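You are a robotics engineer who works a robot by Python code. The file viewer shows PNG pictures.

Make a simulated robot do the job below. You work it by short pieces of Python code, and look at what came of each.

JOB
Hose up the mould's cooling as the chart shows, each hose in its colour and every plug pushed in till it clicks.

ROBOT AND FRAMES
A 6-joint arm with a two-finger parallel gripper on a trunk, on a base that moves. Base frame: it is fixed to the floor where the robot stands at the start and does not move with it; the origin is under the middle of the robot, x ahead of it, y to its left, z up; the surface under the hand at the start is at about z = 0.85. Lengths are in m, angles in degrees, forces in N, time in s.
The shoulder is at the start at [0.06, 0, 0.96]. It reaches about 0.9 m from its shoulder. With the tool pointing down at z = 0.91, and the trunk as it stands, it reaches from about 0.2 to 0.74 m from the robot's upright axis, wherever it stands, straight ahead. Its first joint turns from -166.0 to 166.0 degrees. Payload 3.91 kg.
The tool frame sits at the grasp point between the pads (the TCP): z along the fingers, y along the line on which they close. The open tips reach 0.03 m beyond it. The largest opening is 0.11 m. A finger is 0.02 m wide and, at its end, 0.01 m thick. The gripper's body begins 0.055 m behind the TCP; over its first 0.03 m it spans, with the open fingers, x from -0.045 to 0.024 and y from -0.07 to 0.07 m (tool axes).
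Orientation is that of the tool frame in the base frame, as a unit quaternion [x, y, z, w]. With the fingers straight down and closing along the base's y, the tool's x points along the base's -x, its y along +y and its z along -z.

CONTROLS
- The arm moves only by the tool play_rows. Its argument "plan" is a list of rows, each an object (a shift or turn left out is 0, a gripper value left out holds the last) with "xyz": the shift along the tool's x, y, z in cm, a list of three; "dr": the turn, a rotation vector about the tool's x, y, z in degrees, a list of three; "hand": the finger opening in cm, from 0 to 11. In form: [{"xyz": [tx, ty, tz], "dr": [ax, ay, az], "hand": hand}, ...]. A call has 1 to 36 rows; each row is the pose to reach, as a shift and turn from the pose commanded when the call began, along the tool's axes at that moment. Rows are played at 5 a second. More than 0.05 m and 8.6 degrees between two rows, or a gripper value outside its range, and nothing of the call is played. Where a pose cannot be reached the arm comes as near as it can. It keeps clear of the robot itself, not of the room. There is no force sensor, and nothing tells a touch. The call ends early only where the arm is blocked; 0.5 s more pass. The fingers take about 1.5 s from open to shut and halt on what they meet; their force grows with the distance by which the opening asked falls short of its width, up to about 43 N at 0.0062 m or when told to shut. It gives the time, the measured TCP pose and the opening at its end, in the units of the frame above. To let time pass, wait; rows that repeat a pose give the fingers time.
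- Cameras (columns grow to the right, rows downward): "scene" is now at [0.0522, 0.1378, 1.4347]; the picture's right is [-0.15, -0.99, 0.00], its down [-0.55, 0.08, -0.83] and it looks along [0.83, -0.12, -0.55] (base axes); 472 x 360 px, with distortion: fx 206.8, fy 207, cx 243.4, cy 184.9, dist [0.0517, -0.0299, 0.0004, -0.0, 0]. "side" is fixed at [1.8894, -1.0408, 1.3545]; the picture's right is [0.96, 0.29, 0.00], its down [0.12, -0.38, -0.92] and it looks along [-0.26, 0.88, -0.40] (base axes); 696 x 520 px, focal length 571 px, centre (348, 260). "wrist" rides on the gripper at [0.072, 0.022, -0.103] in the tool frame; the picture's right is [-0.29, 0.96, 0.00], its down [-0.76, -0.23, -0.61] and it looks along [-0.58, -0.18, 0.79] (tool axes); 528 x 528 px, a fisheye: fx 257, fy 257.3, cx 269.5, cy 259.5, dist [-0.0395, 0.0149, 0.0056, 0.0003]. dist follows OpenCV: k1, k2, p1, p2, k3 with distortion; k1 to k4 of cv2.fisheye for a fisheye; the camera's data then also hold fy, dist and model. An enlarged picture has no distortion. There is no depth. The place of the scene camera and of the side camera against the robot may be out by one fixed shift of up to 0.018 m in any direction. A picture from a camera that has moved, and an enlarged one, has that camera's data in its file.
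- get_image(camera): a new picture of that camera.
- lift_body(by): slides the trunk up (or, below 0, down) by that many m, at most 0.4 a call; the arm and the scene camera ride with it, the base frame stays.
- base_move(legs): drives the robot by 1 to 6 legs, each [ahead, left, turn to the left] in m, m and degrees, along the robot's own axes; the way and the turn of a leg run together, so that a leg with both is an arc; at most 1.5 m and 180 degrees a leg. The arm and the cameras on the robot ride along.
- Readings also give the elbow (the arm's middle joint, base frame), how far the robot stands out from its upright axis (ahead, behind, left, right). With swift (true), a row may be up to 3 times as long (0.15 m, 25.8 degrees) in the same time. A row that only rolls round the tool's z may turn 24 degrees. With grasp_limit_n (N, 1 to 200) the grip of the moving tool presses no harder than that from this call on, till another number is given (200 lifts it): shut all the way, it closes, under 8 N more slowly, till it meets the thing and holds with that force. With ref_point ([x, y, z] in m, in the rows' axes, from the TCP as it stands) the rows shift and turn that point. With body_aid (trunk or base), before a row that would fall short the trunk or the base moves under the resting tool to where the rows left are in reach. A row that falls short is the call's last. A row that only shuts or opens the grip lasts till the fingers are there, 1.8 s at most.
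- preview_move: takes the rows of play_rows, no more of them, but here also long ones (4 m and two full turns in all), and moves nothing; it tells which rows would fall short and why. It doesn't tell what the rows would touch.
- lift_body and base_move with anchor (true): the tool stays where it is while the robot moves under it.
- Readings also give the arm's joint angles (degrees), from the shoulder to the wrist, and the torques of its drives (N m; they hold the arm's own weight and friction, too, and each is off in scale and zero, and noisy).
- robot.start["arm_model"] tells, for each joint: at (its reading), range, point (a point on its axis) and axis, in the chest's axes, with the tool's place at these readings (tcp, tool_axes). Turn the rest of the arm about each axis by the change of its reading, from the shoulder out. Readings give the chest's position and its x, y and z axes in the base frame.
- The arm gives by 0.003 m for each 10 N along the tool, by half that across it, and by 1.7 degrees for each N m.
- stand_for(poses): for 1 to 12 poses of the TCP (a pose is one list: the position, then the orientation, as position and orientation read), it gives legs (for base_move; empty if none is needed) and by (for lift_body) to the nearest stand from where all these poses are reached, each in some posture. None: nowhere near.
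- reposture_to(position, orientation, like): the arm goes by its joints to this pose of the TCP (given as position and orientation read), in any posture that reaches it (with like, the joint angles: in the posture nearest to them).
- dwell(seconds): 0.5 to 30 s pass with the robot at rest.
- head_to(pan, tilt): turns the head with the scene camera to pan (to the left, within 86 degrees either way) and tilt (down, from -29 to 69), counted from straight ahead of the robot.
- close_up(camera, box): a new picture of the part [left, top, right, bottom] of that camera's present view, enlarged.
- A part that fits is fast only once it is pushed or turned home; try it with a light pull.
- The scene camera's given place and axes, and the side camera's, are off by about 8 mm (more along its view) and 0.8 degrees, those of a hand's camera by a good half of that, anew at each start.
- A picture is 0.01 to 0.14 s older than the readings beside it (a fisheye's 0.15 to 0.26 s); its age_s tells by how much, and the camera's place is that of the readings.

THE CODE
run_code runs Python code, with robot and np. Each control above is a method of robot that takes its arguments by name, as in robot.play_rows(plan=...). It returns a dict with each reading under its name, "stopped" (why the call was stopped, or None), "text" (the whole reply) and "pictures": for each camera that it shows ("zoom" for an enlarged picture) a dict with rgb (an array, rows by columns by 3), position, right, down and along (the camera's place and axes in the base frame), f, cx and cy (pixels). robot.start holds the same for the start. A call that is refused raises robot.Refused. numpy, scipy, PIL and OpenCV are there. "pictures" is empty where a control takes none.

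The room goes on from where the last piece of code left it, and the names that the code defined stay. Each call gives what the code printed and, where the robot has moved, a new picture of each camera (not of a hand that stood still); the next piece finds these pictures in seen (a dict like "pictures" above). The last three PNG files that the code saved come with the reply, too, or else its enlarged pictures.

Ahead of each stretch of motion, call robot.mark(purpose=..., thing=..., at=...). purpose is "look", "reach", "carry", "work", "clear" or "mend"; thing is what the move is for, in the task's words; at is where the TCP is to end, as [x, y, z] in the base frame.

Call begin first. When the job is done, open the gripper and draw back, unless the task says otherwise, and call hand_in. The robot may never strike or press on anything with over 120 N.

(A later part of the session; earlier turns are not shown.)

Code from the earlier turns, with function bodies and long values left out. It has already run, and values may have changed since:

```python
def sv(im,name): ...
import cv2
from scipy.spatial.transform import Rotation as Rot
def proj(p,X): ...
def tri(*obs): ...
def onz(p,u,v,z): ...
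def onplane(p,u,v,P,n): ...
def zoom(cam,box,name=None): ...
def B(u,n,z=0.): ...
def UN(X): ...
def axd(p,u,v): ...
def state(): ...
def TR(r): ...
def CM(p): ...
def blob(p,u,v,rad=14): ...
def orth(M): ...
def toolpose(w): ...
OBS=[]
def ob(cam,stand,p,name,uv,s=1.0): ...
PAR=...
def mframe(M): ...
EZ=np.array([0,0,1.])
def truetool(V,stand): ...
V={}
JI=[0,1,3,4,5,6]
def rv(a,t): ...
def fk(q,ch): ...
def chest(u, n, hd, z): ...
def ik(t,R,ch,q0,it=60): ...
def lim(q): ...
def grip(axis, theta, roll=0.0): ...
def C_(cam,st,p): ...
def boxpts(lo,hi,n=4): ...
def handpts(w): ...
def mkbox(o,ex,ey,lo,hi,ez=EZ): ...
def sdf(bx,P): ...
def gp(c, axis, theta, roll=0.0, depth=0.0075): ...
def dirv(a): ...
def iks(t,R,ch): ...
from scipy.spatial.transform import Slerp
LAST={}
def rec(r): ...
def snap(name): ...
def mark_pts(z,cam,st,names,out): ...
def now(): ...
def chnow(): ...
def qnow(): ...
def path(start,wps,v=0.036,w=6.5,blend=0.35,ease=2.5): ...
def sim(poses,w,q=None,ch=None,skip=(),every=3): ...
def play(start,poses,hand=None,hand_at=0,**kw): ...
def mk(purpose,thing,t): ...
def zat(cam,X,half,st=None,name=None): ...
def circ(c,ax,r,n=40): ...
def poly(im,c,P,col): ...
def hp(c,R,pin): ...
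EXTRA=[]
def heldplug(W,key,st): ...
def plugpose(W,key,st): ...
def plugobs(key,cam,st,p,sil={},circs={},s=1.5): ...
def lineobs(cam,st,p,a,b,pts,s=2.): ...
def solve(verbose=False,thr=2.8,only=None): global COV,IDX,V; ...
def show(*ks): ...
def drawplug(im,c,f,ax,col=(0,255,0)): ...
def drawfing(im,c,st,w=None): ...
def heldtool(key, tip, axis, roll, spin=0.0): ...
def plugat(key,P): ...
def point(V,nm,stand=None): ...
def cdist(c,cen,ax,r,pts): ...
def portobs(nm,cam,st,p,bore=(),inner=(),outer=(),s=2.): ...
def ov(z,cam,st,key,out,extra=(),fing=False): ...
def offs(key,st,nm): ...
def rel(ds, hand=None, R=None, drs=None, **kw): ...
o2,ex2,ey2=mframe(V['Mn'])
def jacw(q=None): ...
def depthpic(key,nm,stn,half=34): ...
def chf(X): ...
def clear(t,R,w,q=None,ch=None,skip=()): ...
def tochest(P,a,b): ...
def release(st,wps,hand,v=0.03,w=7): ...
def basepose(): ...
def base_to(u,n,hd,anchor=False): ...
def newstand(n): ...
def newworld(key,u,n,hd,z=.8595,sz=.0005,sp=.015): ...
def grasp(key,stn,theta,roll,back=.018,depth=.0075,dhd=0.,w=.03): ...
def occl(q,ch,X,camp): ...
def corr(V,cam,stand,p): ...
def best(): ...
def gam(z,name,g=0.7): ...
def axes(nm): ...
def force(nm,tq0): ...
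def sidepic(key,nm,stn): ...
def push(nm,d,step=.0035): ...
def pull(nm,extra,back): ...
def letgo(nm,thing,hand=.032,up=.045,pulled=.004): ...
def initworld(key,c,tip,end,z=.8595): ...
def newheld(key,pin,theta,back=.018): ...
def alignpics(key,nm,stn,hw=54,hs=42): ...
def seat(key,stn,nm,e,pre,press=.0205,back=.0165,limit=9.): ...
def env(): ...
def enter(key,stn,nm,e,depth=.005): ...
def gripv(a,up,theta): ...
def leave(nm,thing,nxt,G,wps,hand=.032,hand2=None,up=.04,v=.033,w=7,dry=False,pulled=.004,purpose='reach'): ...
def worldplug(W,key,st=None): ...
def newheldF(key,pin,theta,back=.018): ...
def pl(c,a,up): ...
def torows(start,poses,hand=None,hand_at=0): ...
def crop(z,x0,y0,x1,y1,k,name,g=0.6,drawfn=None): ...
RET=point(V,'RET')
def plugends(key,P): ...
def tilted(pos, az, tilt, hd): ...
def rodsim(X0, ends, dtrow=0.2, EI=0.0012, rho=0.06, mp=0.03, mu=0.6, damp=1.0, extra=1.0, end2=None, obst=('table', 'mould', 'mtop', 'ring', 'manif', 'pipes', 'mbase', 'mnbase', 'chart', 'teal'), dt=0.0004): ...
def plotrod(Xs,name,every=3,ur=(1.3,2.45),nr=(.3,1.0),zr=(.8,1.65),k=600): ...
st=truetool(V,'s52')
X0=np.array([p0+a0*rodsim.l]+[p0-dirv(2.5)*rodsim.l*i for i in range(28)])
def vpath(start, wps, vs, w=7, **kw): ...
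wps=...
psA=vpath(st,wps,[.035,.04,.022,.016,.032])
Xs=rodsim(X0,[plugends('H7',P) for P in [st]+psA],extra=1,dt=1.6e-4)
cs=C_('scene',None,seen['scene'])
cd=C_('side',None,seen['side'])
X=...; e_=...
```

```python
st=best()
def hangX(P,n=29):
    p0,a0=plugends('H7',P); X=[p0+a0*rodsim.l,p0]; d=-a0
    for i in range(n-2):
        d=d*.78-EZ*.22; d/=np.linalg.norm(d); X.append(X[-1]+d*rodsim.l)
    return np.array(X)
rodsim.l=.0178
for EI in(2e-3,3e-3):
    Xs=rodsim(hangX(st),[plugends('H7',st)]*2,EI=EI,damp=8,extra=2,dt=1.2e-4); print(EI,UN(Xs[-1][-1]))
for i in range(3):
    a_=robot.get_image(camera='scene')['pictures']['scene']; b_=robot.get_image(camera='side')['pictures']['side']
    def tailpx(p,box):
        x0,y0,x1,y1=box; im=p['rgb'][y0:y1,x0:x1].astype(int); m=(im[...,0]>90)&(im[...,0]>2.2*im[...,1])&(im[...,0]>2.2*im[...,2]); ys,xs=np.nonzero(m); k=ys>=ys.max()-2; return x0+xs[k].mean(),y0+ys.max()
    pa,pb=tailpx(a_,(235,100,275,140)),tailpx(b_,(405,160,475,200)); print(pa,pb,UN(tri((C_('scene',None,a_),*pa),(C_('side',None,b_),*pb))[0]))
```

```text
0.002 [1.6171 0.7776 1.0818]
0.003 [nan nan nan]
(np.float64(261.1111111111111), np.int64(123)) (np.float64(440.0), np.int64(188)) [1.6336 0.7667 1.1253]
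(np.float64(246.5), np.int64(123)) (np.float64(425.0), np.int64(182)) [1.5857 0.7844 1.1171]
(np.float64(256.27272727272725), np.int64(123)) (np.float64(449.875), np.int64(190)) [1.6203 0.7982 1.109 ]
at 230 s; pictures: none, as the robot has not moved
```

```python
_envb=env
def envblue():
    E=_envb()
    pts=[B(1.852,.699,.915),B(1.874,.699,.943),B(1.890,.700,.962),B(1.899,.695,.985),B(1.903,.66,.975),B(1.91,.60,.945),B(1.915,.55,.925),B(1.89,.48,.915),B(1.83,.45,.91)]
    for i,(a,b) in enumerate(zip(pts[:-1],pts[1:])):
        d=b-a; L=np.linalg.norm(d); d/=L; s=np.cross(d,EZ); s/=np.linalg.norm(s); E['bl%d'%i]=mkbox(a,d,s,(0,-.004,-.004),(L,.004,.004),np.cross(d,s))
    return E
OB=('table','mould','mtop','ring','manif','pipes','mbase','mnbase')+tuple('bl%d'%i for i in range(8))
def rs(*a,**k):
    global env
    env=envblue
    try: return rodsim(*a,obst=OB,**{**dict(EI=2.2e-3,dt=1.1e-4),**k})
    finally: env=_envb
rodsim.l=.0176
ex2,ey2=axes('RET')
wps=[tilted(B(1.92,.69,1.57),70,60,85),tilted(B(2.12,.585,1.50),48,52,135),tilted(B(2.15,.57,1.36),46,35,148)]
psB=vpath(st,wps,[.03,.03,.025],w=7); print(len(psB))
wpsC=[tilted(B(2.12,.60,1.25),50,22,150),tilted(B(2.05,.665,1.13),57,8,150),heldtool('H7',B(1.935,.752,1.025),dirv(150),0),heldtool('H7',B(1.868,.762,.985),dirv(143),0)]
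psC=vpath(psB[-1],wpsC,[.024,.026,.026,.02],w=6); print(len(psC))
psD=path(psC[-1],[heldtool('H7',RET-ey2*.006+EZ*.004+ex2*.002,dirv(115),0),heldtool('H7',RET-ey2*.004,ey2,0)],v=.01,w=6); print(len(psD))
q=sim(psB,.017,every=0); q=sim(psC,.017,q=q,every=4); q=sim(psD,.017,q=q,every=3)
Xh=rs(hangX(st),[plugends('H7',st)]*2,damp=8,extra=1.4)[-1]
Xs=rs(Xh,[plugends('H7',P) for P in [st]+psB+[psB[-1]]*4+psC+psD],extra=1,damp=.6); plotrod(Xs[len(psB):],'a.png',every=3,ur=(1.6,2.45),nr=(.35,.9),zr=(.83,1.4),k=900)
for i in range(0,len(Xs),4): print(i,UN(Xs[i][-1]),UN(Xs[i][-4]))
print(np.array([UN(p) for p in Xs[-1][:14]]), UN(rodsim.F[-1]))
```

```text
28
23
12
rows 28 max joint step 9.4 limit margin 24.9 worst ((0.2871, 'table', 'upper'), 0)
0 [2.1488 0.5712 1.3556] [  49   21   58    8   69 -110]  [(0.2872, 'table', 'upper'), (0.3042, 'mtop', 'upper')]
4 [2.1272 0.5927 1.2773] [  46   26   62    7   68 -108]  [(0.2872, 'table', 'upper'), (0.3042, 'mtop', 'upper')]
8 [2.0879 0.6298 1.1949] [  40   33   64    6   68 -102]  [(0.2192, 'mtop', 'hand'), (0.2321, 'ring', 'hand')]
12 [2.037  0.6754 1.1191] [ 33  42  62   5  69 -94]  [(0.1332, 'mtop', 'hand'), (0.15, 'ring', 'hand')]
16 [1.9756 0.7253 1.0592] [ 25  51  57   5  71 -86]  [(0.0568, 'mtop', 'hand'), (0.0753, 'mould', 'hand')]
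20 [1.9087 0.7403 1.0161] [ 18  53  62   5  64 -74]  [(0.0178, 'mtop', 'hand'), (0.0253, 'manif', 'hand')]
22 [1.8951 0.7416 1.0083] [ 17  53  63   5  63 -72]  [(0.0141, 'manif', 'hand'), (0.0197, 'mtop', 'hand')]
rows 23 max joint step 3.2 limit margin 44.2 worst ((0.0141, 'manif', 'hand'), 22)
0 [1.8939 0.7412 1.0077] [ 16  53  63   5  63 -71]  [(0.0136, 'manif', 'hand'), (0.0194, 'mtop', 'hand')]
3 [1.8785 0.7368 1.0007] [ 15  52  67   5  59 -54]  [(0.0116, 'manif', 'hand'), (0.0169, 'mtop', 'hand')]
6 [1.8625 0.7329 0.9943] [ 13  51  70   3  56 -35]  [(0.0177, 'manif', 'hand'), (0.0183, 'mtop', 'hand')]
9 [1.8514 0.7321 0.9915] [ 11  50  71   2  54 -15]  [(0.024, 'mtop', 'hand'), (0.0249, 'manif', 'hand')]
11 [1.8484 0.7319 0.9908] [ 11  50  71   1  54 -10]  [(0.0229, 'mtop', 'hand'), (0.0247, 'mould', 'hand')]
rows 12 max joint step 6.6 limit margin 52.4 worst ((0.0116, 'manif', 'hand'), 2)
0 [1.6131 0.7767 1.0876] [1.6141 0.7763 1.1415]
4 [1.7226 0.7338 1.067 ] [1.7225 0.7343 1.1209]
8 [1.821  0.7003 1.054 ] [1.8234 0.6995 1.1079]
12 [1.9663 0.6443 1.0429] [1.9656 0.6442 1.0969]
16 [2.0793 0.5857 1.0287] [2.0795 0.5857 1.0827]
20 [2.1914 0.5329 1.0105] [2.1917 0.533  1.0645]
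24 [2.2357 0.522  0.9249] [2.2358 0.5218 0.9789]
28 [2.2609 0.5139 0.8876] [2.2582 0.5154 0.9414]
32 [2.242  0.521  0.8807] [2.242  0.5214 0.9346]
36 [2.2522 0.5193 0.8537] [2.2613 0.5157 0.9045]
40 [2.2522 0.5193 0.8537] [2.2822 0.5211 0.8955]
44 [2.2562 0.5172 0.8562] [2.266  0.568  0.8635]
48 [2.2671 0.517  0.8591] [2.2579 0.5686 0.8583]
52 [2.2818 0.5233 0.8597] [2.2507 0.5654 0.8579]
56 [2.2914 0.5342 0.8594] [2.2459 0.56   0.8581]
60 [2.2951 0.5433 0.8588] [2.2445 0.5581 0.8587]
64 [2.2892 0.546  0.8585] [2.2377 0.5581 0.8591]
68 [2.2889 0.5452 0.8585] [2.2382 0.5597 0.8592]
[[1.8484 0.7279 0.9676]
 [1.848  0.7103 0.9676]
 [1.8669 0.6975 0.9674]
 [1.8897 0.6862 0.9665]
 [1.9076 0.6776 0.9642]
 [1.9238 0.6699 0.9604]
 [1.9393 0.6628 0.9554]
 [1.9545 0.6561 0.9494]
 [1.9695 0.6496 0.9425]
 [1.9843 0.6435 0.9351]
 [1.999  0.6376 0.9274]
 [2.0137 0.6318 0.9196]
 [2.0286 0.6263 0.9118]
 [2.0435 0.6208 0.9042]] [ 8.8039 -0.4833  0.2044]
at 230 s; pictures: a.png
```

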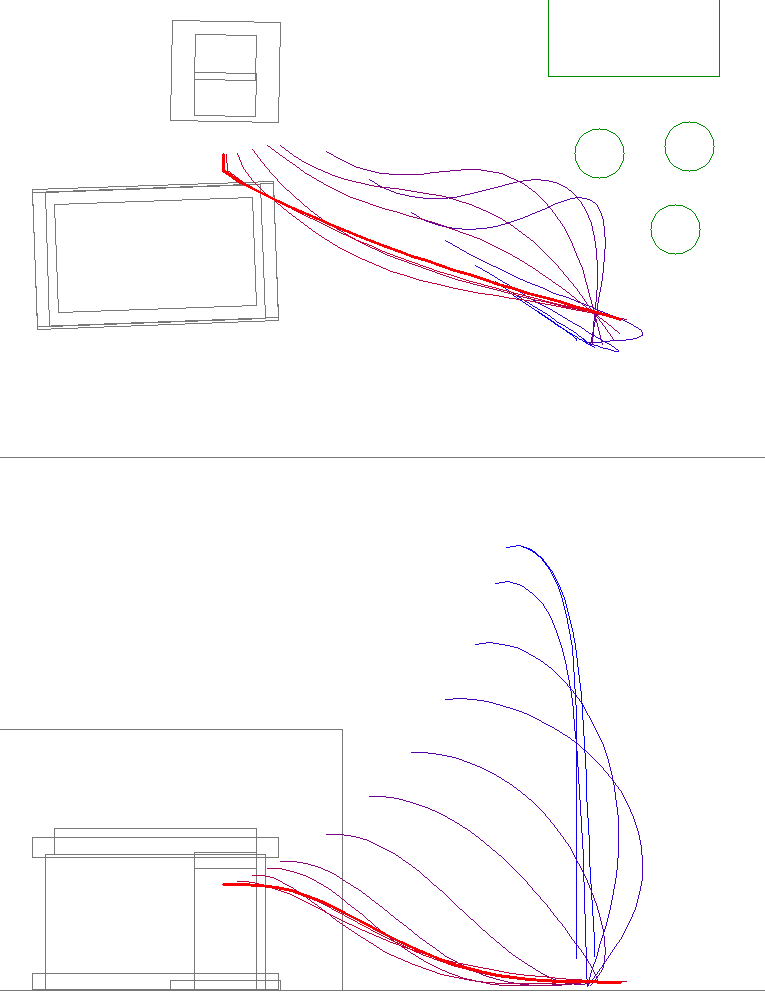

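```python
wps=[tilted(B(1.92,.69,1.565),70,60,85),tilted(B(2.12,.585,1.49),48,52,135),tilted(B(2.155,.57,1.365),46,35,148)]
psB=vpath(st,wps,[.03,.03,.025],w=7)
wpsC=[tilted(B(2.10,.605,1.295),53,28,150),tilted(B(2.02,.665,1.21),62,17,150),tilted(B(1.955,.715,1.12),70,7,150),heldtool('H7',B(1.895,.757,1.02),dirv(148),0),heldtool('H7',B(1.866,.763,.982),dirv(140),0)]
psC=vpath(psB[-1],wpsC,[.024,.026,.026,.024,.014],w=6); print(len(psC))
q=sim(psB,.017,every=0); q=sim(psC,.017,q=q,every=3)
Xs=rs(Xh,[plugends('H7',P) for P in [st]+psB+[psB[-1]]*4+psC],extra=1,damp=.6); plotrod(Xs[len(psB):],'a.png',every=3,ur=(1.6,2.45),nr=(.35,.9),zr=(.83,1.4),k=900)
for i in range(28,len(Xs),4): print(i,UN(Xs[i][-1]),UN(Xs[i][-4]))
print(robot.preview_move(plan=torows(st,psB))['text'][:300])
```

```text
24
rows 27 max joint step 9.6 limit margin 25.0 worst ((0.2871, 'table', 'upper'), 0)
0 [2.1523 0.5717 1.3616] [  50   22   56    9   70 -110]  [(0.2872, 'table', 'upper'), (0.3042, 'mtop', 'upper')]
3 [2.118  0.5936 1.3179] [  45   22   62    8   68 -107]  [(0.2872, 'table', 'upper'), (0.3042, 'mtop', 'upper')]
6 [2.0746 0.6241 1.268 ] [  40   24   66    7   67 -102]  [(0.2651, 'mtop', 'hand'), (0.2723, 'ring', 'hand')]
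9 [2.0287 0.6585 1.2184] [ 33  29  67   7  67 -96]  [(0.1982, 'mtop', 'hand'), (0.2045, 'ring', 'hand')]
12 [1.9867 0.6906 1.1639] [ 27  35  66   6  67 -90]  [(0.1302, 'mtop', 'hand'), (0.136, 'ring', 'hand')]
15 [1.95   0.7188 1.1066] [ 23  43  63   6  68 -84]  [(0.0652, 'mtop', 'hand'), (0.0758, 'ring', 'hand')]
18 [1.9254 0.7369 1.0488] [ 20  50  60   5  68 -79]  [(0.0285, 'mtop', 'hand'), (0.041, 'mould', 'hand')]
21 [1.899  0.7407 1.0136] [ 17  52  63   5  63 -71]  [(0.0179, 'manif', 'hand'), (0.0188, 'mtop', 'hand')]
23 [1.892  0.7412 1.0053] [ 16  53  63   5  62 -68]  [(0.0127, 'manif', 'hand'), (0.019, 'mtop', 'hand')]
rows 24 max joint step 3.0 limit margin 45.5 worst ((0.0127, 'manif', 'hand'), 23)
28 [2.2634 0.5137 0.8919] [2.2607 0.5154 0.9457]
32 [2.2506 0.5215 0.8767] [2.249  0.5226 0.9306]
36 [2.2415 0.5299 0.8538] [2.2445 0.5295 0.9058]
40 [2.2415 0.5299 0.8537] [2.2519 0.5407 0.9028]
44 [2.2491 0.5323 0.8586] [2.2176 0.5739 0.859 ]
48 [2.2436 0.5293 0.8598] [2.2258 0.5785 0.8578]
52 [2.244  0.5295 0.8596] [2.2256 0.5785 0.858 ]
56 [2.2452 0.53   0.8595] [2.225  0.5782 0.858 ]
every row is in reach
at 233 s; pictures: scene, wrist, side, a.png
```

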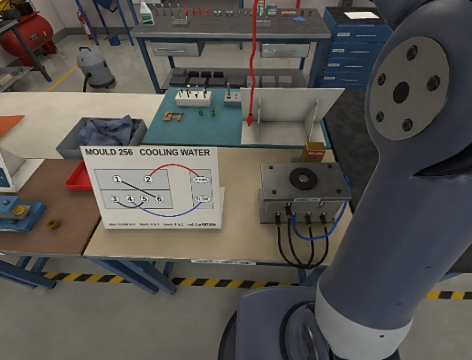

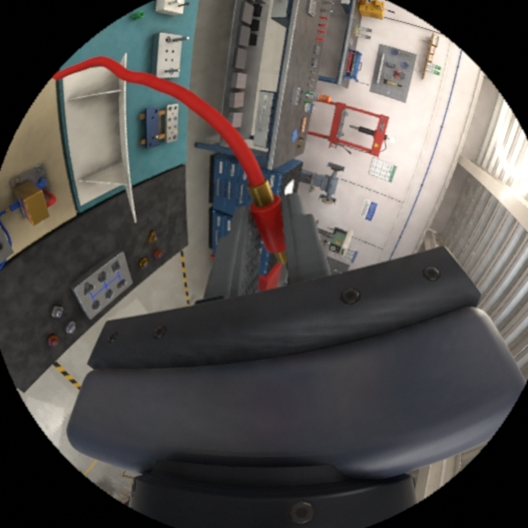

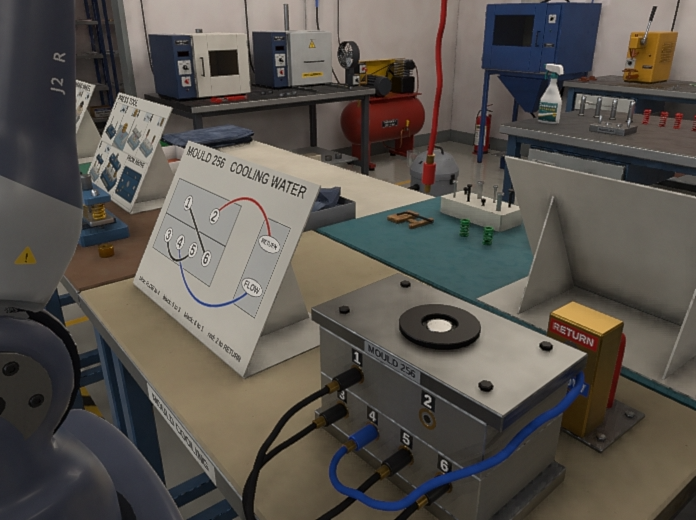

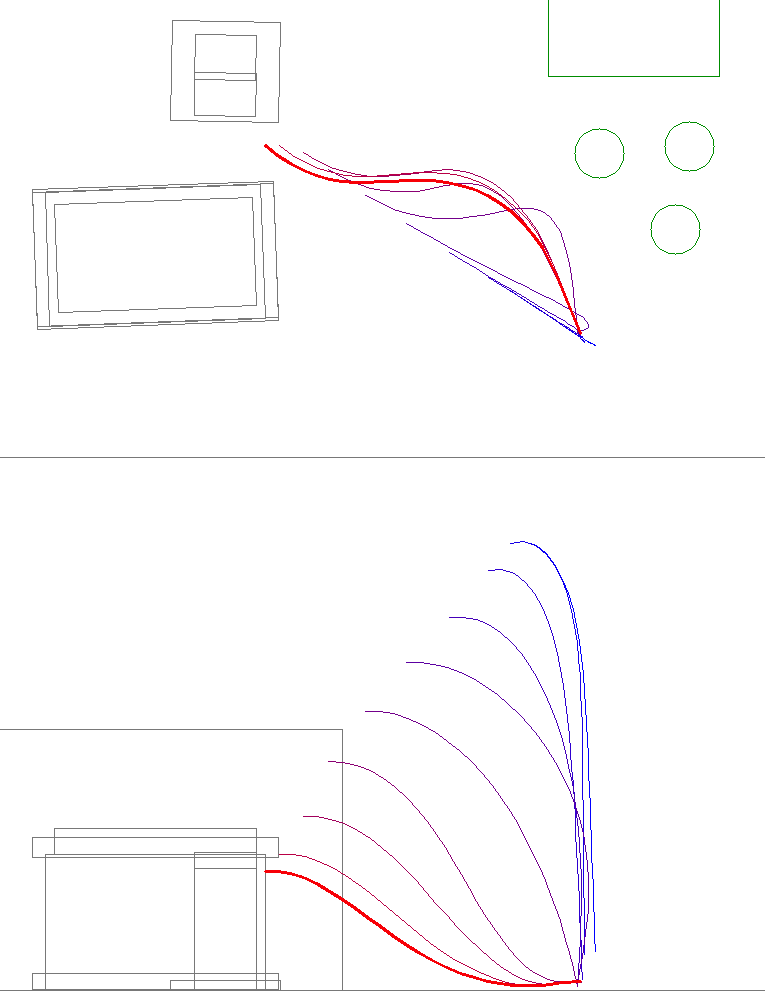

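```python
wps=[tilted(B(1.92,.69,1.565),70,60,85),tilted(B(2.13,.575,1.49),47,52,135),tilted(B(2.175,.555,1.37),45,36,148)]
psB=vpath(st,wps,[.03,.03,.025],w=7); sim(psB,.017,every=0)
mk('carry','red plug to RETURN',RET-ey2*.02+EZ*.023); play(st,psB)
```

```text
rows 27 max joint step 9.8 limit margin 25.0 worst ((0.2871, 'table', 'upper'), 0)
t 239.3 at [2.1724 0.5529 1.3679] err mm [-2.5697 -2.0985 -2.137 ] deg [ 0.21 -0.2  -0.1 ] grip 0.0161 q [  53.2   21.9   54.9   10.2   69.3 -113.3]
at 240 s; pictures: scene, wrist, side
```

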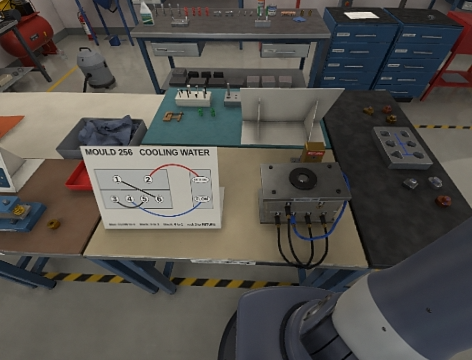

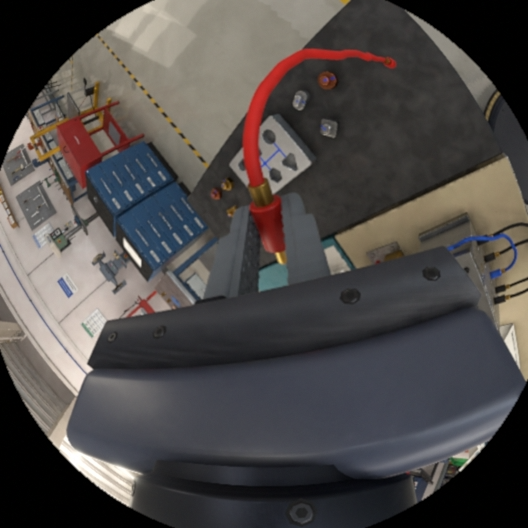

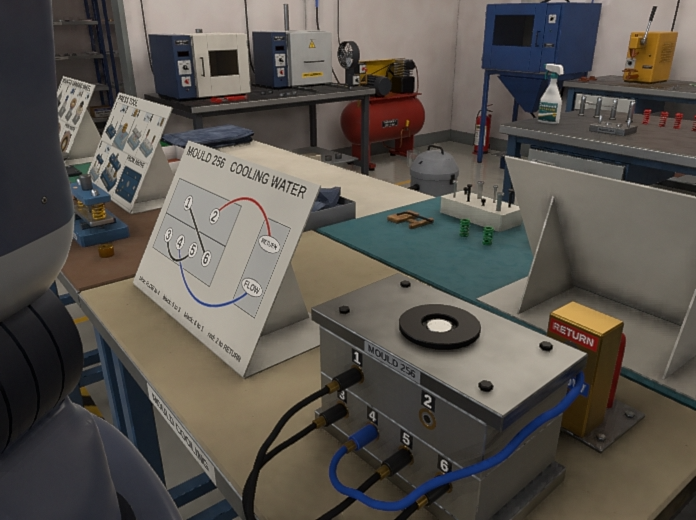

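```python
pp=[]
for i in range(3):
    p=robot.get_image(camera='wrist')['pictures']['wrist']; im=p['rgb'][20:110,360:440].astype(int); m=(im[...,0]>80)&(im[...,0]>2.2*im[...,1]); ys,xs=np.nonzero(m); k=xs>=xs.max()-8
    pp.append(UN(onz(C_('wrist',None,p),360+xs[k].mean(),20+ys[k].mean(),.935)))
print(np.array(pp))
st=best()
wpsC=[tilted(B(2.115,.59,1.295),52,28,150),tilted(B(2.025,.655,1.215),62,17,150),tilted(B(1.955,.715,1.125),70,7,150),heldtool('H7',B(1.897,.757,1.025),dirv(148),0),heldtool('H7',B(1.872,.760,.988),dirv(142),0)]
psC=vpath(st,wpsC,[.024,.027,.027,.024,.014],w=6); sim(psC,.017,every=0)
Xh=rs(hangX(st),[plugends('H7',st)]*2,damp=8,extra=1.4)[-1]; print(UN(Xh[-3]))
Xs=rs(Xh,[plugends('H7',P) for P in [st]+psC],extra=.6,damp=.6); plotrod(Xs,'a.png',every=3,ur=(1.6,2.45),nr=(.35,.9),zr=(.83,1.4),k=900)
```

```text
[[2.269  0.4992 0.935 ]
 [2.2691 0.4991 0.935 ]
 [2.269  0.4992 0.935 ]]
rows 24 max joint step 2.8 limit margin 45.9 worst ((0.0168, 'mtop', 'hand'), 21)
[2.273  0.5015 0.9306]
at 241 s; pictures: a.png
```

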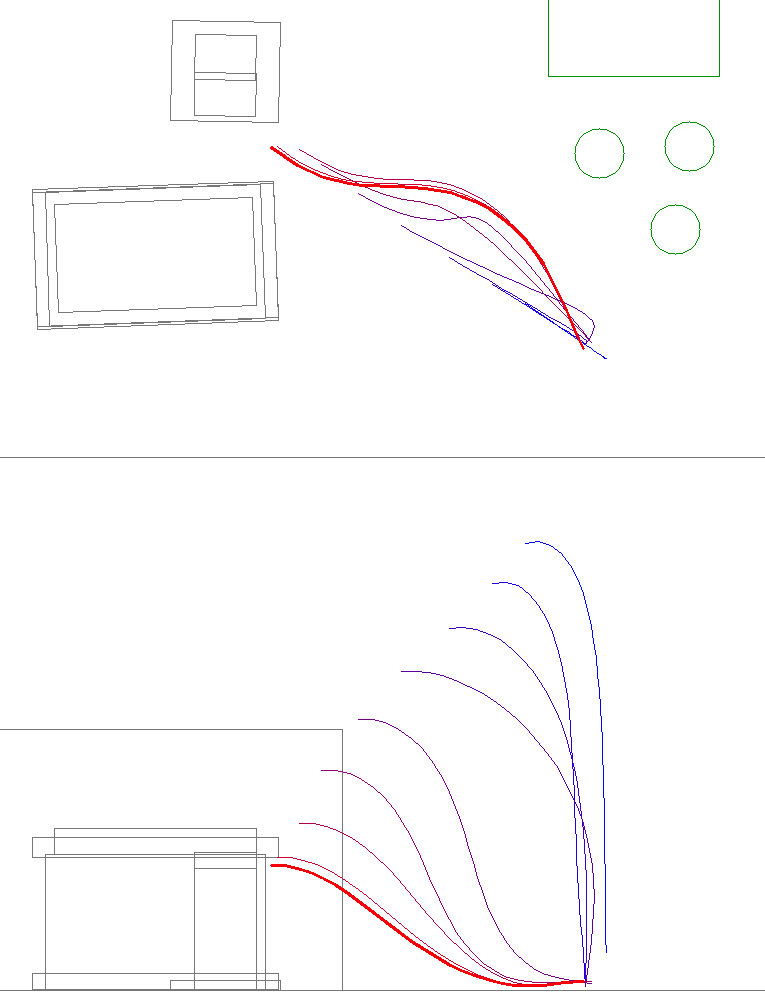

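```python
wpsC=[tilted(B(2.168,.557,1.325),46,32,149),tilted(B(2.10,.60,1.275),54,26,150),tilted(B(2.02,.66,1.205),62,16,150),tilted(B(1.958,.713,1.125),70,7,150),heldtool('H7',B(1.897,.755,1.022),dirv(148),0)]
psC=vpath(st,wpsC,[.022,.024,.027,.027,.022],w=6); sim(psC,.017,every=0)
mk('carry','red plug to RETURN',RET-ey2*.02+EZ*.023); play(st,psC)
newstand('s53'); f7,a7=heldplug(V,'H7','s53'); w53=zat('wrist',f7-a7*.012,55,'s53'); ov(w53,'wrist','s53','H7','a.png'); d53=zat('side',f7-a7*.014,45,'s53'); ov(d53,'side','s53','H7','b.png',extra=['RET'])
w53b=zat('wrist',RET,40,'s53'); ov(w53b,'wrist','s53',None,'c.png',extra=['RET'])
```

```text
rows 22 max joint step 2.6 limit margin 46.1 worst ((0.0285, 'mtop', 'hand'), 20)
t 246.4 at [1.925  0.7371 1.047 ] err mm [-0.7847  0.1388  1.7874] deg [ 0.05 -0.02 -0.15] grip 0.0161 q [ 19.9  50.5  59.4   5.2  69.  -79.6]
s53 tool from cam [ 2.0097 -0.4583  1.047 ] reading [2.0113, -0.4588, 1.046] dR [-0.1136 -0.008   0.0327]
at 246 s; pictures: scene, wrist, side, a.png, b.png, c.png
```

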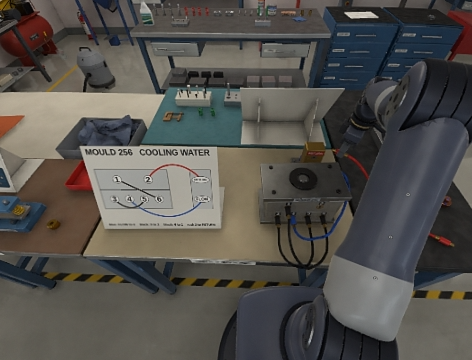

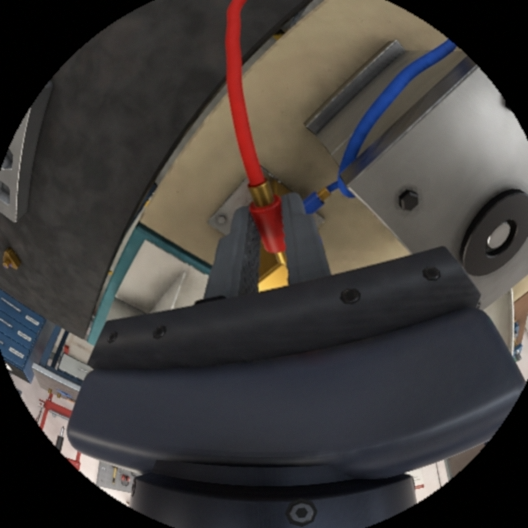

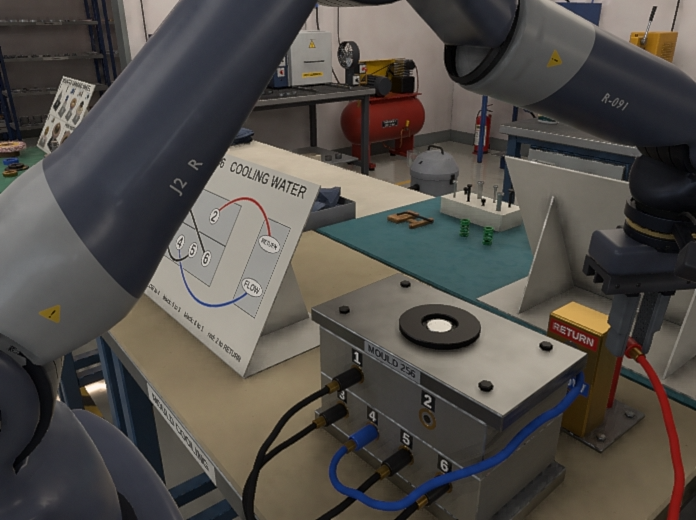

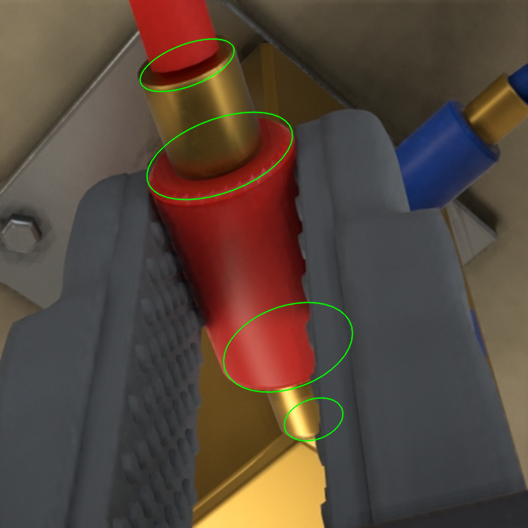

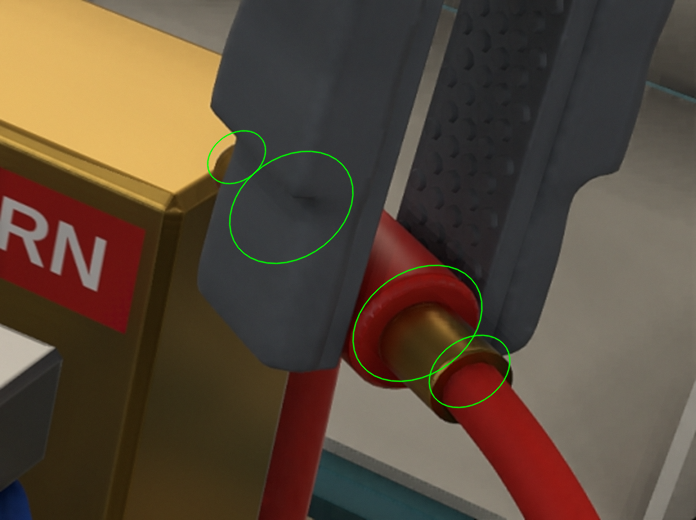

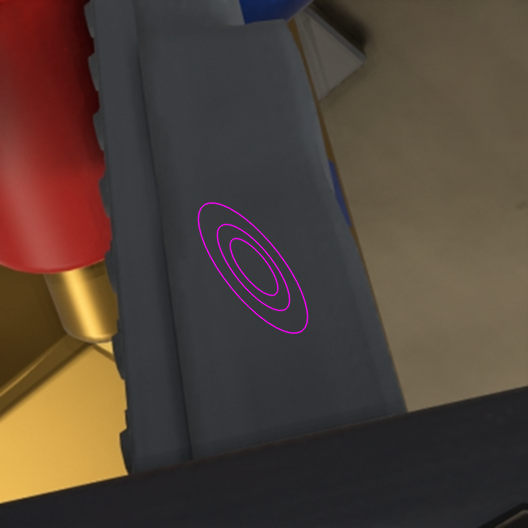

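```python
crop(d53,320,200,540,440,4,'a.png'); crop(w53,120,20,320,220,4,'b.png'); crop(w53,190,290,350,460,5,'c.png')
```

```text
at 246 s; pictures: a.png, b.png, c.png
```

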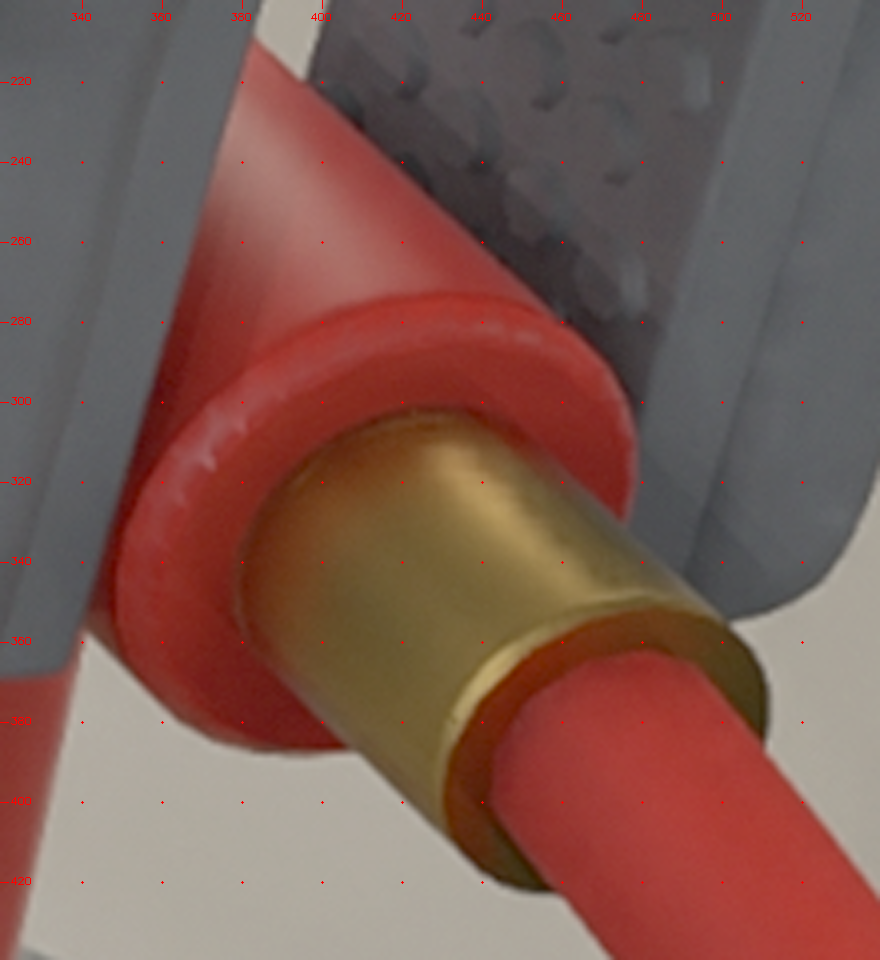

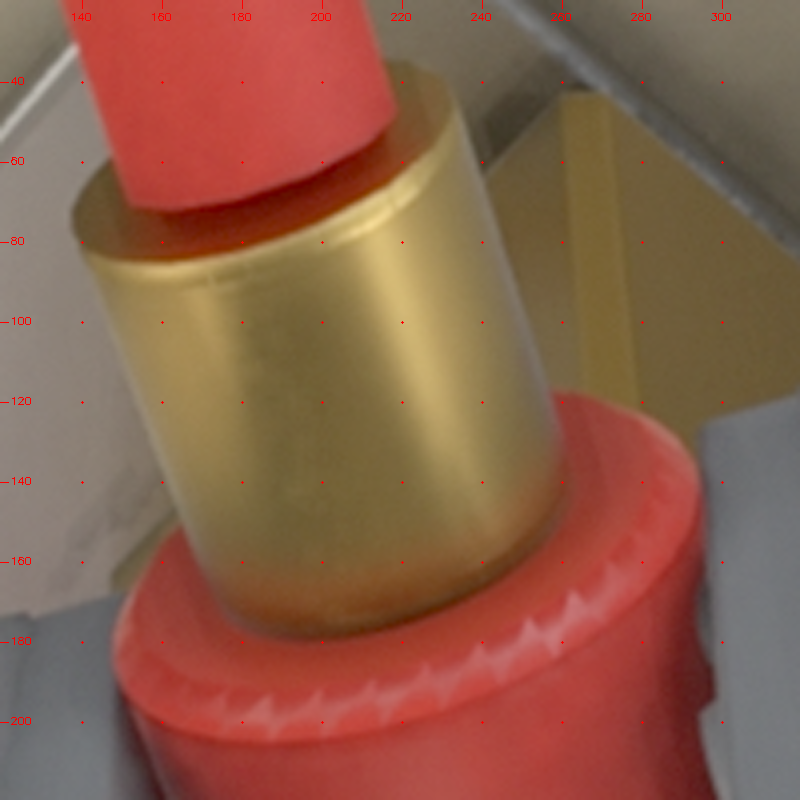

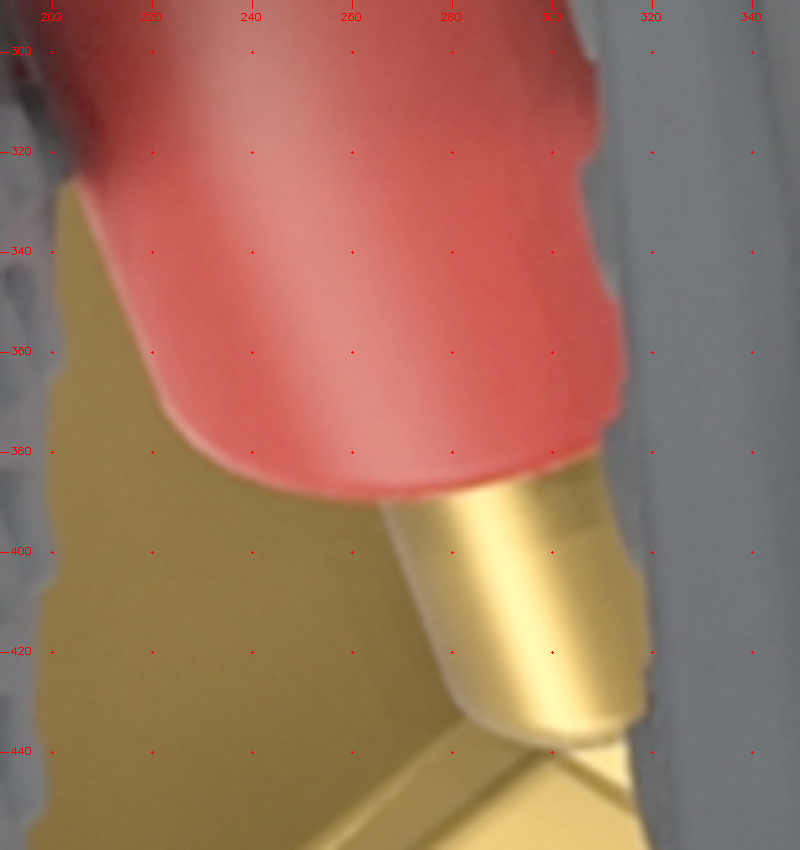

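```python
plugobs('H7','wrist','s53',w53,sil={'nose':[(266,391),(279,425)],'sleeve':[(206,328),(221,366),(150,195)],'fer':[(143,93),(170,157),(236,50),(259,125)]},circs={'end':[(137.5,74),(165,86),(200,79),(228,58)],'fer0':[(185,178),(205,179),(240,166),(258,148)],'front':[(240,386),(268,390),(300,383)],'tip':[(302,440)]})
plugobs('H7','side','s53',d53,sil={'sleeve':[(386,212),(450,272),(342,358),(360,376)],'fer':[(455,312),(495,351),(388,367),(428,407)]},circs={'end':[(511.5,376),(480,351),(445,368),(429.5,397),(455,422.5)],'fer0':[(378,345),(395,315),(425,301.5)]})
solve(only=['H7','w_s53']); show('H7','w_s53')
ov(w53,'wrist','s53','H7','a.png'); ov(d53,'side','s53','H7','b.png',fing=True)
st=truetool(V,'s53')
wpsD=[heldtool('H7',B(1.868,.760,.984),dirv(141),0),heldtool('H7',RET-ey2*.0065+EZ*.003+ex2*.003,dirv(115),0),heldtool('H7',RET-ey2*.004,ey2,0)]
psD=path(st,wpsD,v=.014,w=6); sim(psD,.017,every=2)
for P in psD[::2]:
    a_,b_,c_=plugat('H7',P); print(a_,b_)
```

```text
rms 0.526
H7 [-0.0179 -0.0004  0.0252  0.0726 -0.0067] +- [0.0004 0.0002 0.0006 0.0091 0.0038]
w_s53 [ 0.001  -0.0009 -0.0016  0.0011  0.0001 -0.0003] +- [0.0003 0.0008 0.0006 0.0014 0.0014 0.0014]
0 [1.9246 0.737  1.0434] [ 20  50  60   5  68 -79]  [(0.0277, 'mtop', 'hand'), (0.0382, 'mould', 'hand')]
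2 [1.9107 0.7378 1.0273] [ 18  51  62   5  66 -75]  [(0.0171, 'mtop', 'hand'), (0.0284, 'mould', 'hand')]
4 [1.8939 0.738  1.0093] [ 16  52  64   4  62 -68]  [(0.0166, 'manif', 'hand'), (0.0166, 'mtop', 'hand')]
6 [1.8806 0.7358 1.0013] [ 15  51  67   4  60 -56]  [(0.013, 'manif', 'hand'), (0.0157, 'mtop', 'hand')]
8 [1.8685 0.7334 0.9958] [ 13  51  69   3  57 -42]  [(0.0151, 'manif', 'hand'), (0.0166, 'mtop', 'hand')]
10 [1.8592 0.7325 0.9932] [ 12  50  70   2  56 -29]  [(0.0198, 'manif', 'hand'), (0.0199, 'mtop', 'hand')]
12 [1.8514 0.7323 0.9919] [ 11  50  71   1  55 -16]  [(0.0244, 'mtop', 'hand'), (0.0246, 'manif', 'hand')]
14 [1.8482 0.7322 0.9913] [ 11  50  71   1  55 -10]  [(0.0241, 'mtop', 'hand'), (0.0254, 'mould', 'hand')]
rows 15 max joint step 6.7 limit margin 46.6 worst ((0.013, 'manif', 'hand'), 6)
[1.8962 0.7557 1.0201] [1.9429 0.7256 1.0193]
[1.8834 0.7577 1.0038] [1.9285 0.7253 1.0033]
[1.8686 0.7602 0.9856] [1.9106 0.7239 0.9855]
[1.8598 0.7622 0.9775] [1.8944 0.7188 0.9775]
[1.8536 0.7635 0.9721] [1.8786 0.7139 0.9721]
[1.8508 0.765  0.9694] [1.8651 0.7114 0.9694]
[1.8496 0.7659 0.9681] [1.853  0.7104 0.9681]
[1.8491 0.7658 0.9676] [1.848  0.7103 0.9676]
at 246 s; pictures: a.png, b.png
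```

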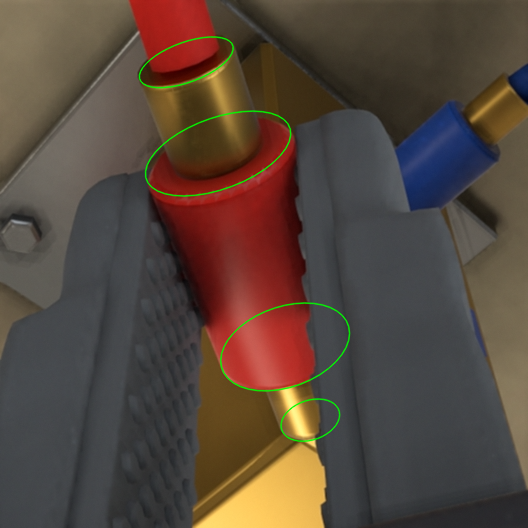

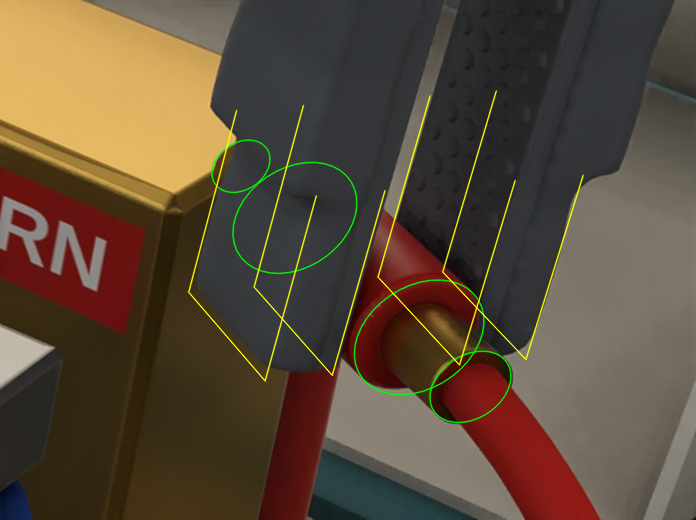

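```python
tqfree=np.array(LAST['joint torques'])[JI]
mk('carry','red plug to RETURN',psD[-1][0]); play(st,psD)
newstand('s54'); f7,a7=heldplug(V,'H7','s54'); w54=zat('wrist',f7-a7*.012,58,'s54'); ov(w54,'wrist','s54','H7','a.png',extra=['RET']); d54=zat('side',f7-a7*.014,45,'s54'); ov(d54,'side','s54','H7','b.png',extra=['RET'],fing=True)
w54b=zat('wrist',RET-ey2*.006,30,'s54'); gam(w54b,'c.png'); print(LAST['joint torques'])
```

```text
t 249.9 at [1.8484 0.7341 0.9928] err mm [0.2517 1.8599 1.4904] deg [ 0.34 -0.31  0.02] grip 0.0161 q [ 10.8  50.   70.9   0.8  54.6 -10.5]
s54 tool from cam [ 1.9444 -0.4183  0.9928] reading [1.9449, -0.4191, 0.9927] dR [-0.0518 -0.1593 -0.1362]
[-0.22, -16.47, -0.21, -3.42, 0.35, 1.32, 0.19]
at 250 s; pictures: scene, wrist, side, a.png, b.png, c.png
```

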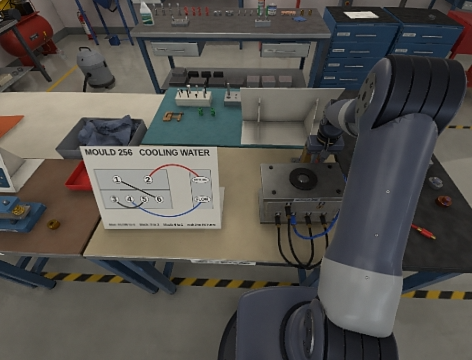

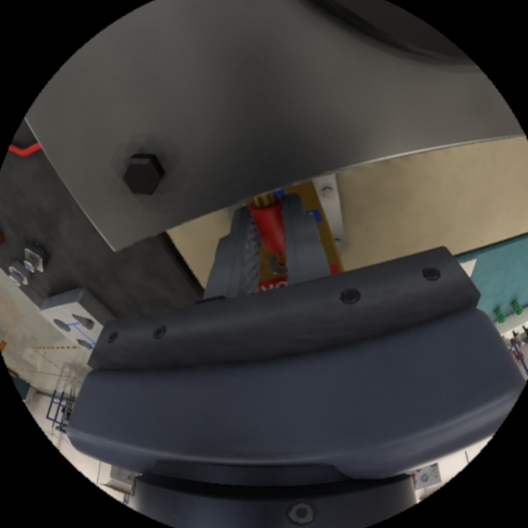

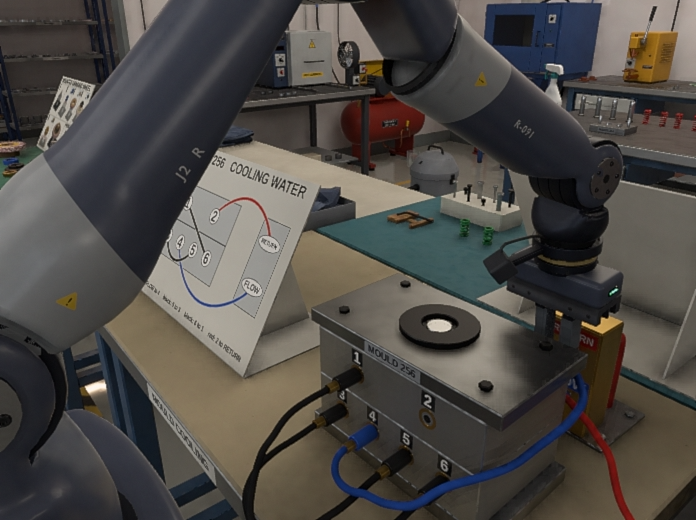

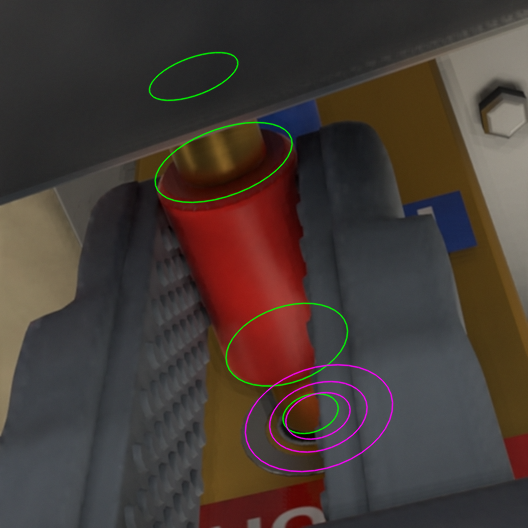

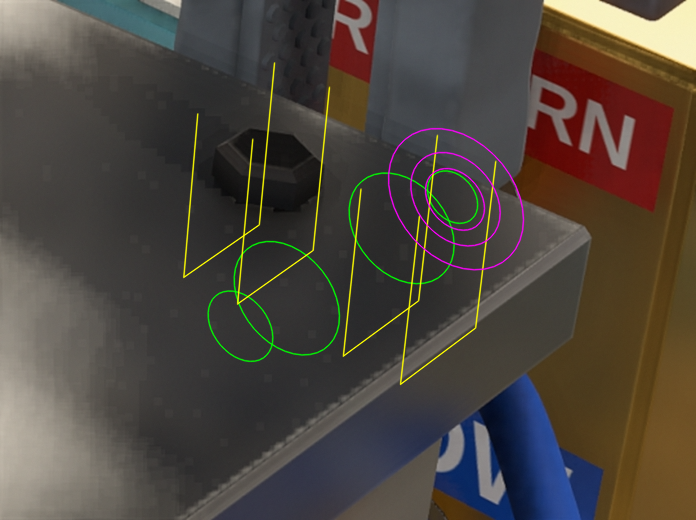

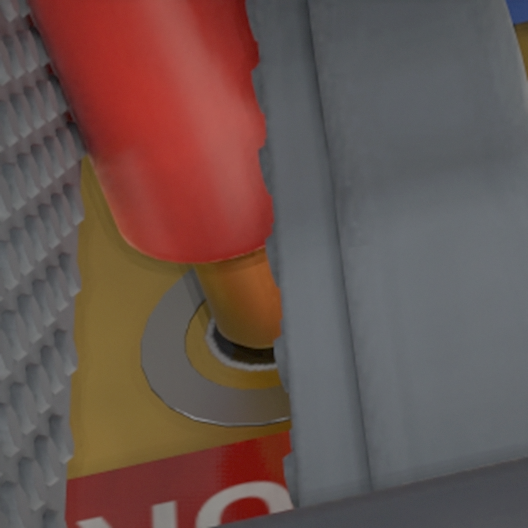

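```python
crop(w54b,110,220,310,440,4,'a.png',g=.55); crop(w54,130,100,330,260,4,'b.png',g=.55); crop(d54,150,0,560,220,2,'c.png',g=.7)
```

```text
at 250 s; pictures: a.png, b.png, c.png
```

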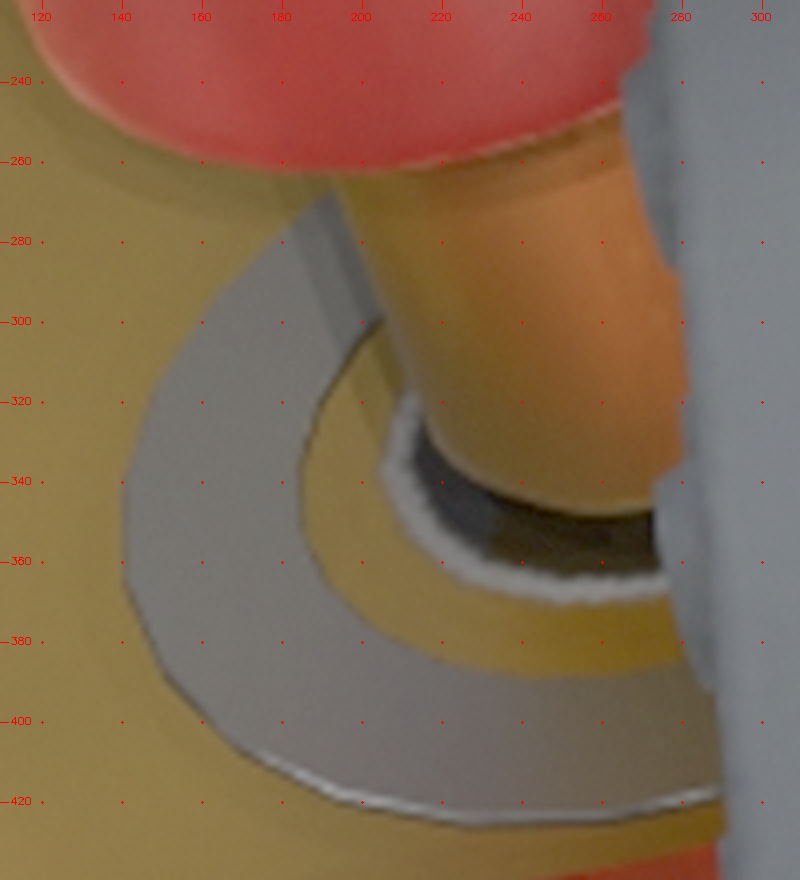

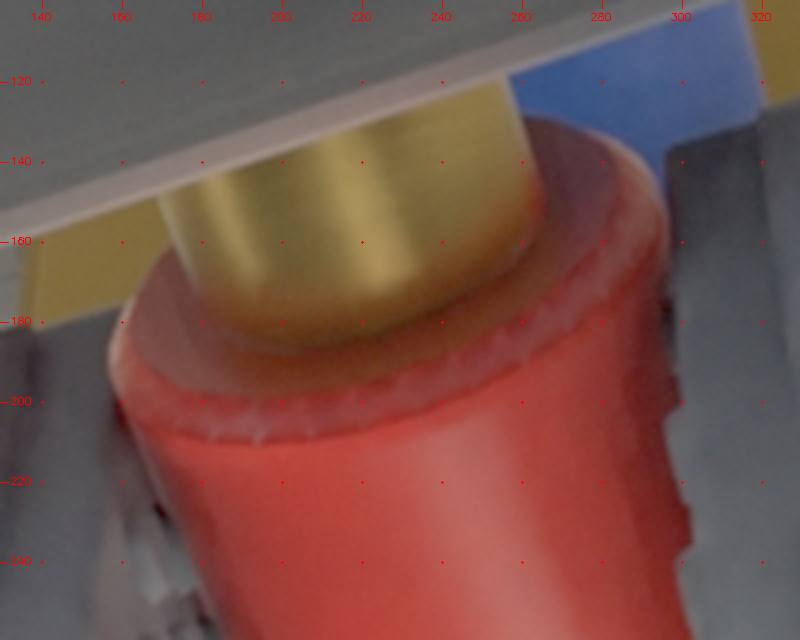

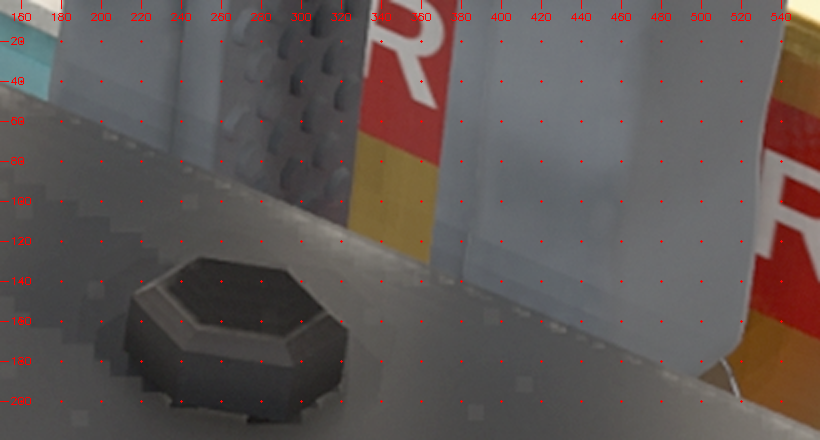

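```python
print(V['T_r'],V['T_l'],PAR['T_r']); print([(o_[0],o_[1],o_[4]) for o_ in OBS if o_[4].startswith('T_')])
t_,R_=truetool(V,'s54'); d54h=zat('side',t_-R_[:,2]*.06,70,'s54'); im=np.clip((d54h['rgb']/255.)**.55*255,0,255).astype(np.uint8); c=C_('side','s54',d54h)
for k in('T_r','T_l'): cv2.circle(im,tuple(np.round(proj(c,point(V,k,'s54'))).astype(int)),2,(0,255,0),-1); print(proj(c,point(V,k,'s54')))
sv(im,'a.png')
print([n for n,_ in EXTRA if 'RET' in n or 'FLO' in n],[(o_[0],o_[1],o_[4]) for o_ in OBS if o_[4] in('RET','FLO')])
```

```text
[-0.      0.0277  0.0295] [ 0.     -0.0277  0.0295] (array([0.    , 0.0277, 0.0295]), 0.0005)
[('scene', 's43', 'T_r'), ('scene', 's43', 'T_l')]
[213.3359 541.591 ]
[421.0547 642.0892]
['RET ring wrist s9', 'FLO ring wrist s10', 'FLO ring wrist s11'] [('scene', 's3', 'RET'), ('side', 's3', 'RET'), ('side', 's3', 'FLO'), ('wrist', 's4', 'FLO'), ('wrist', 's4', 'RET'), ('scene', 's4', 'RET'), ('wrist', 's9', 'RET')]
at 250 s; pictures: a.png
```

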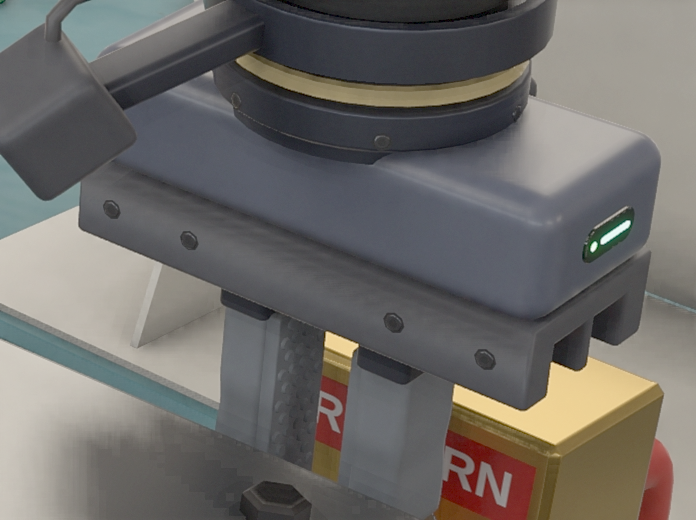

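```python
sA=zoom('wrist',[90,290,180,380]); sB=zoom('wrist',[335,230,445,340])
gam(sA,'a.png',.5); gam(sB,'b.png',.5); crop(d54h,80,180,520,390,2,'c.png')
```

```text
at 250 s; pictures: a.png, b.png, c.png
```

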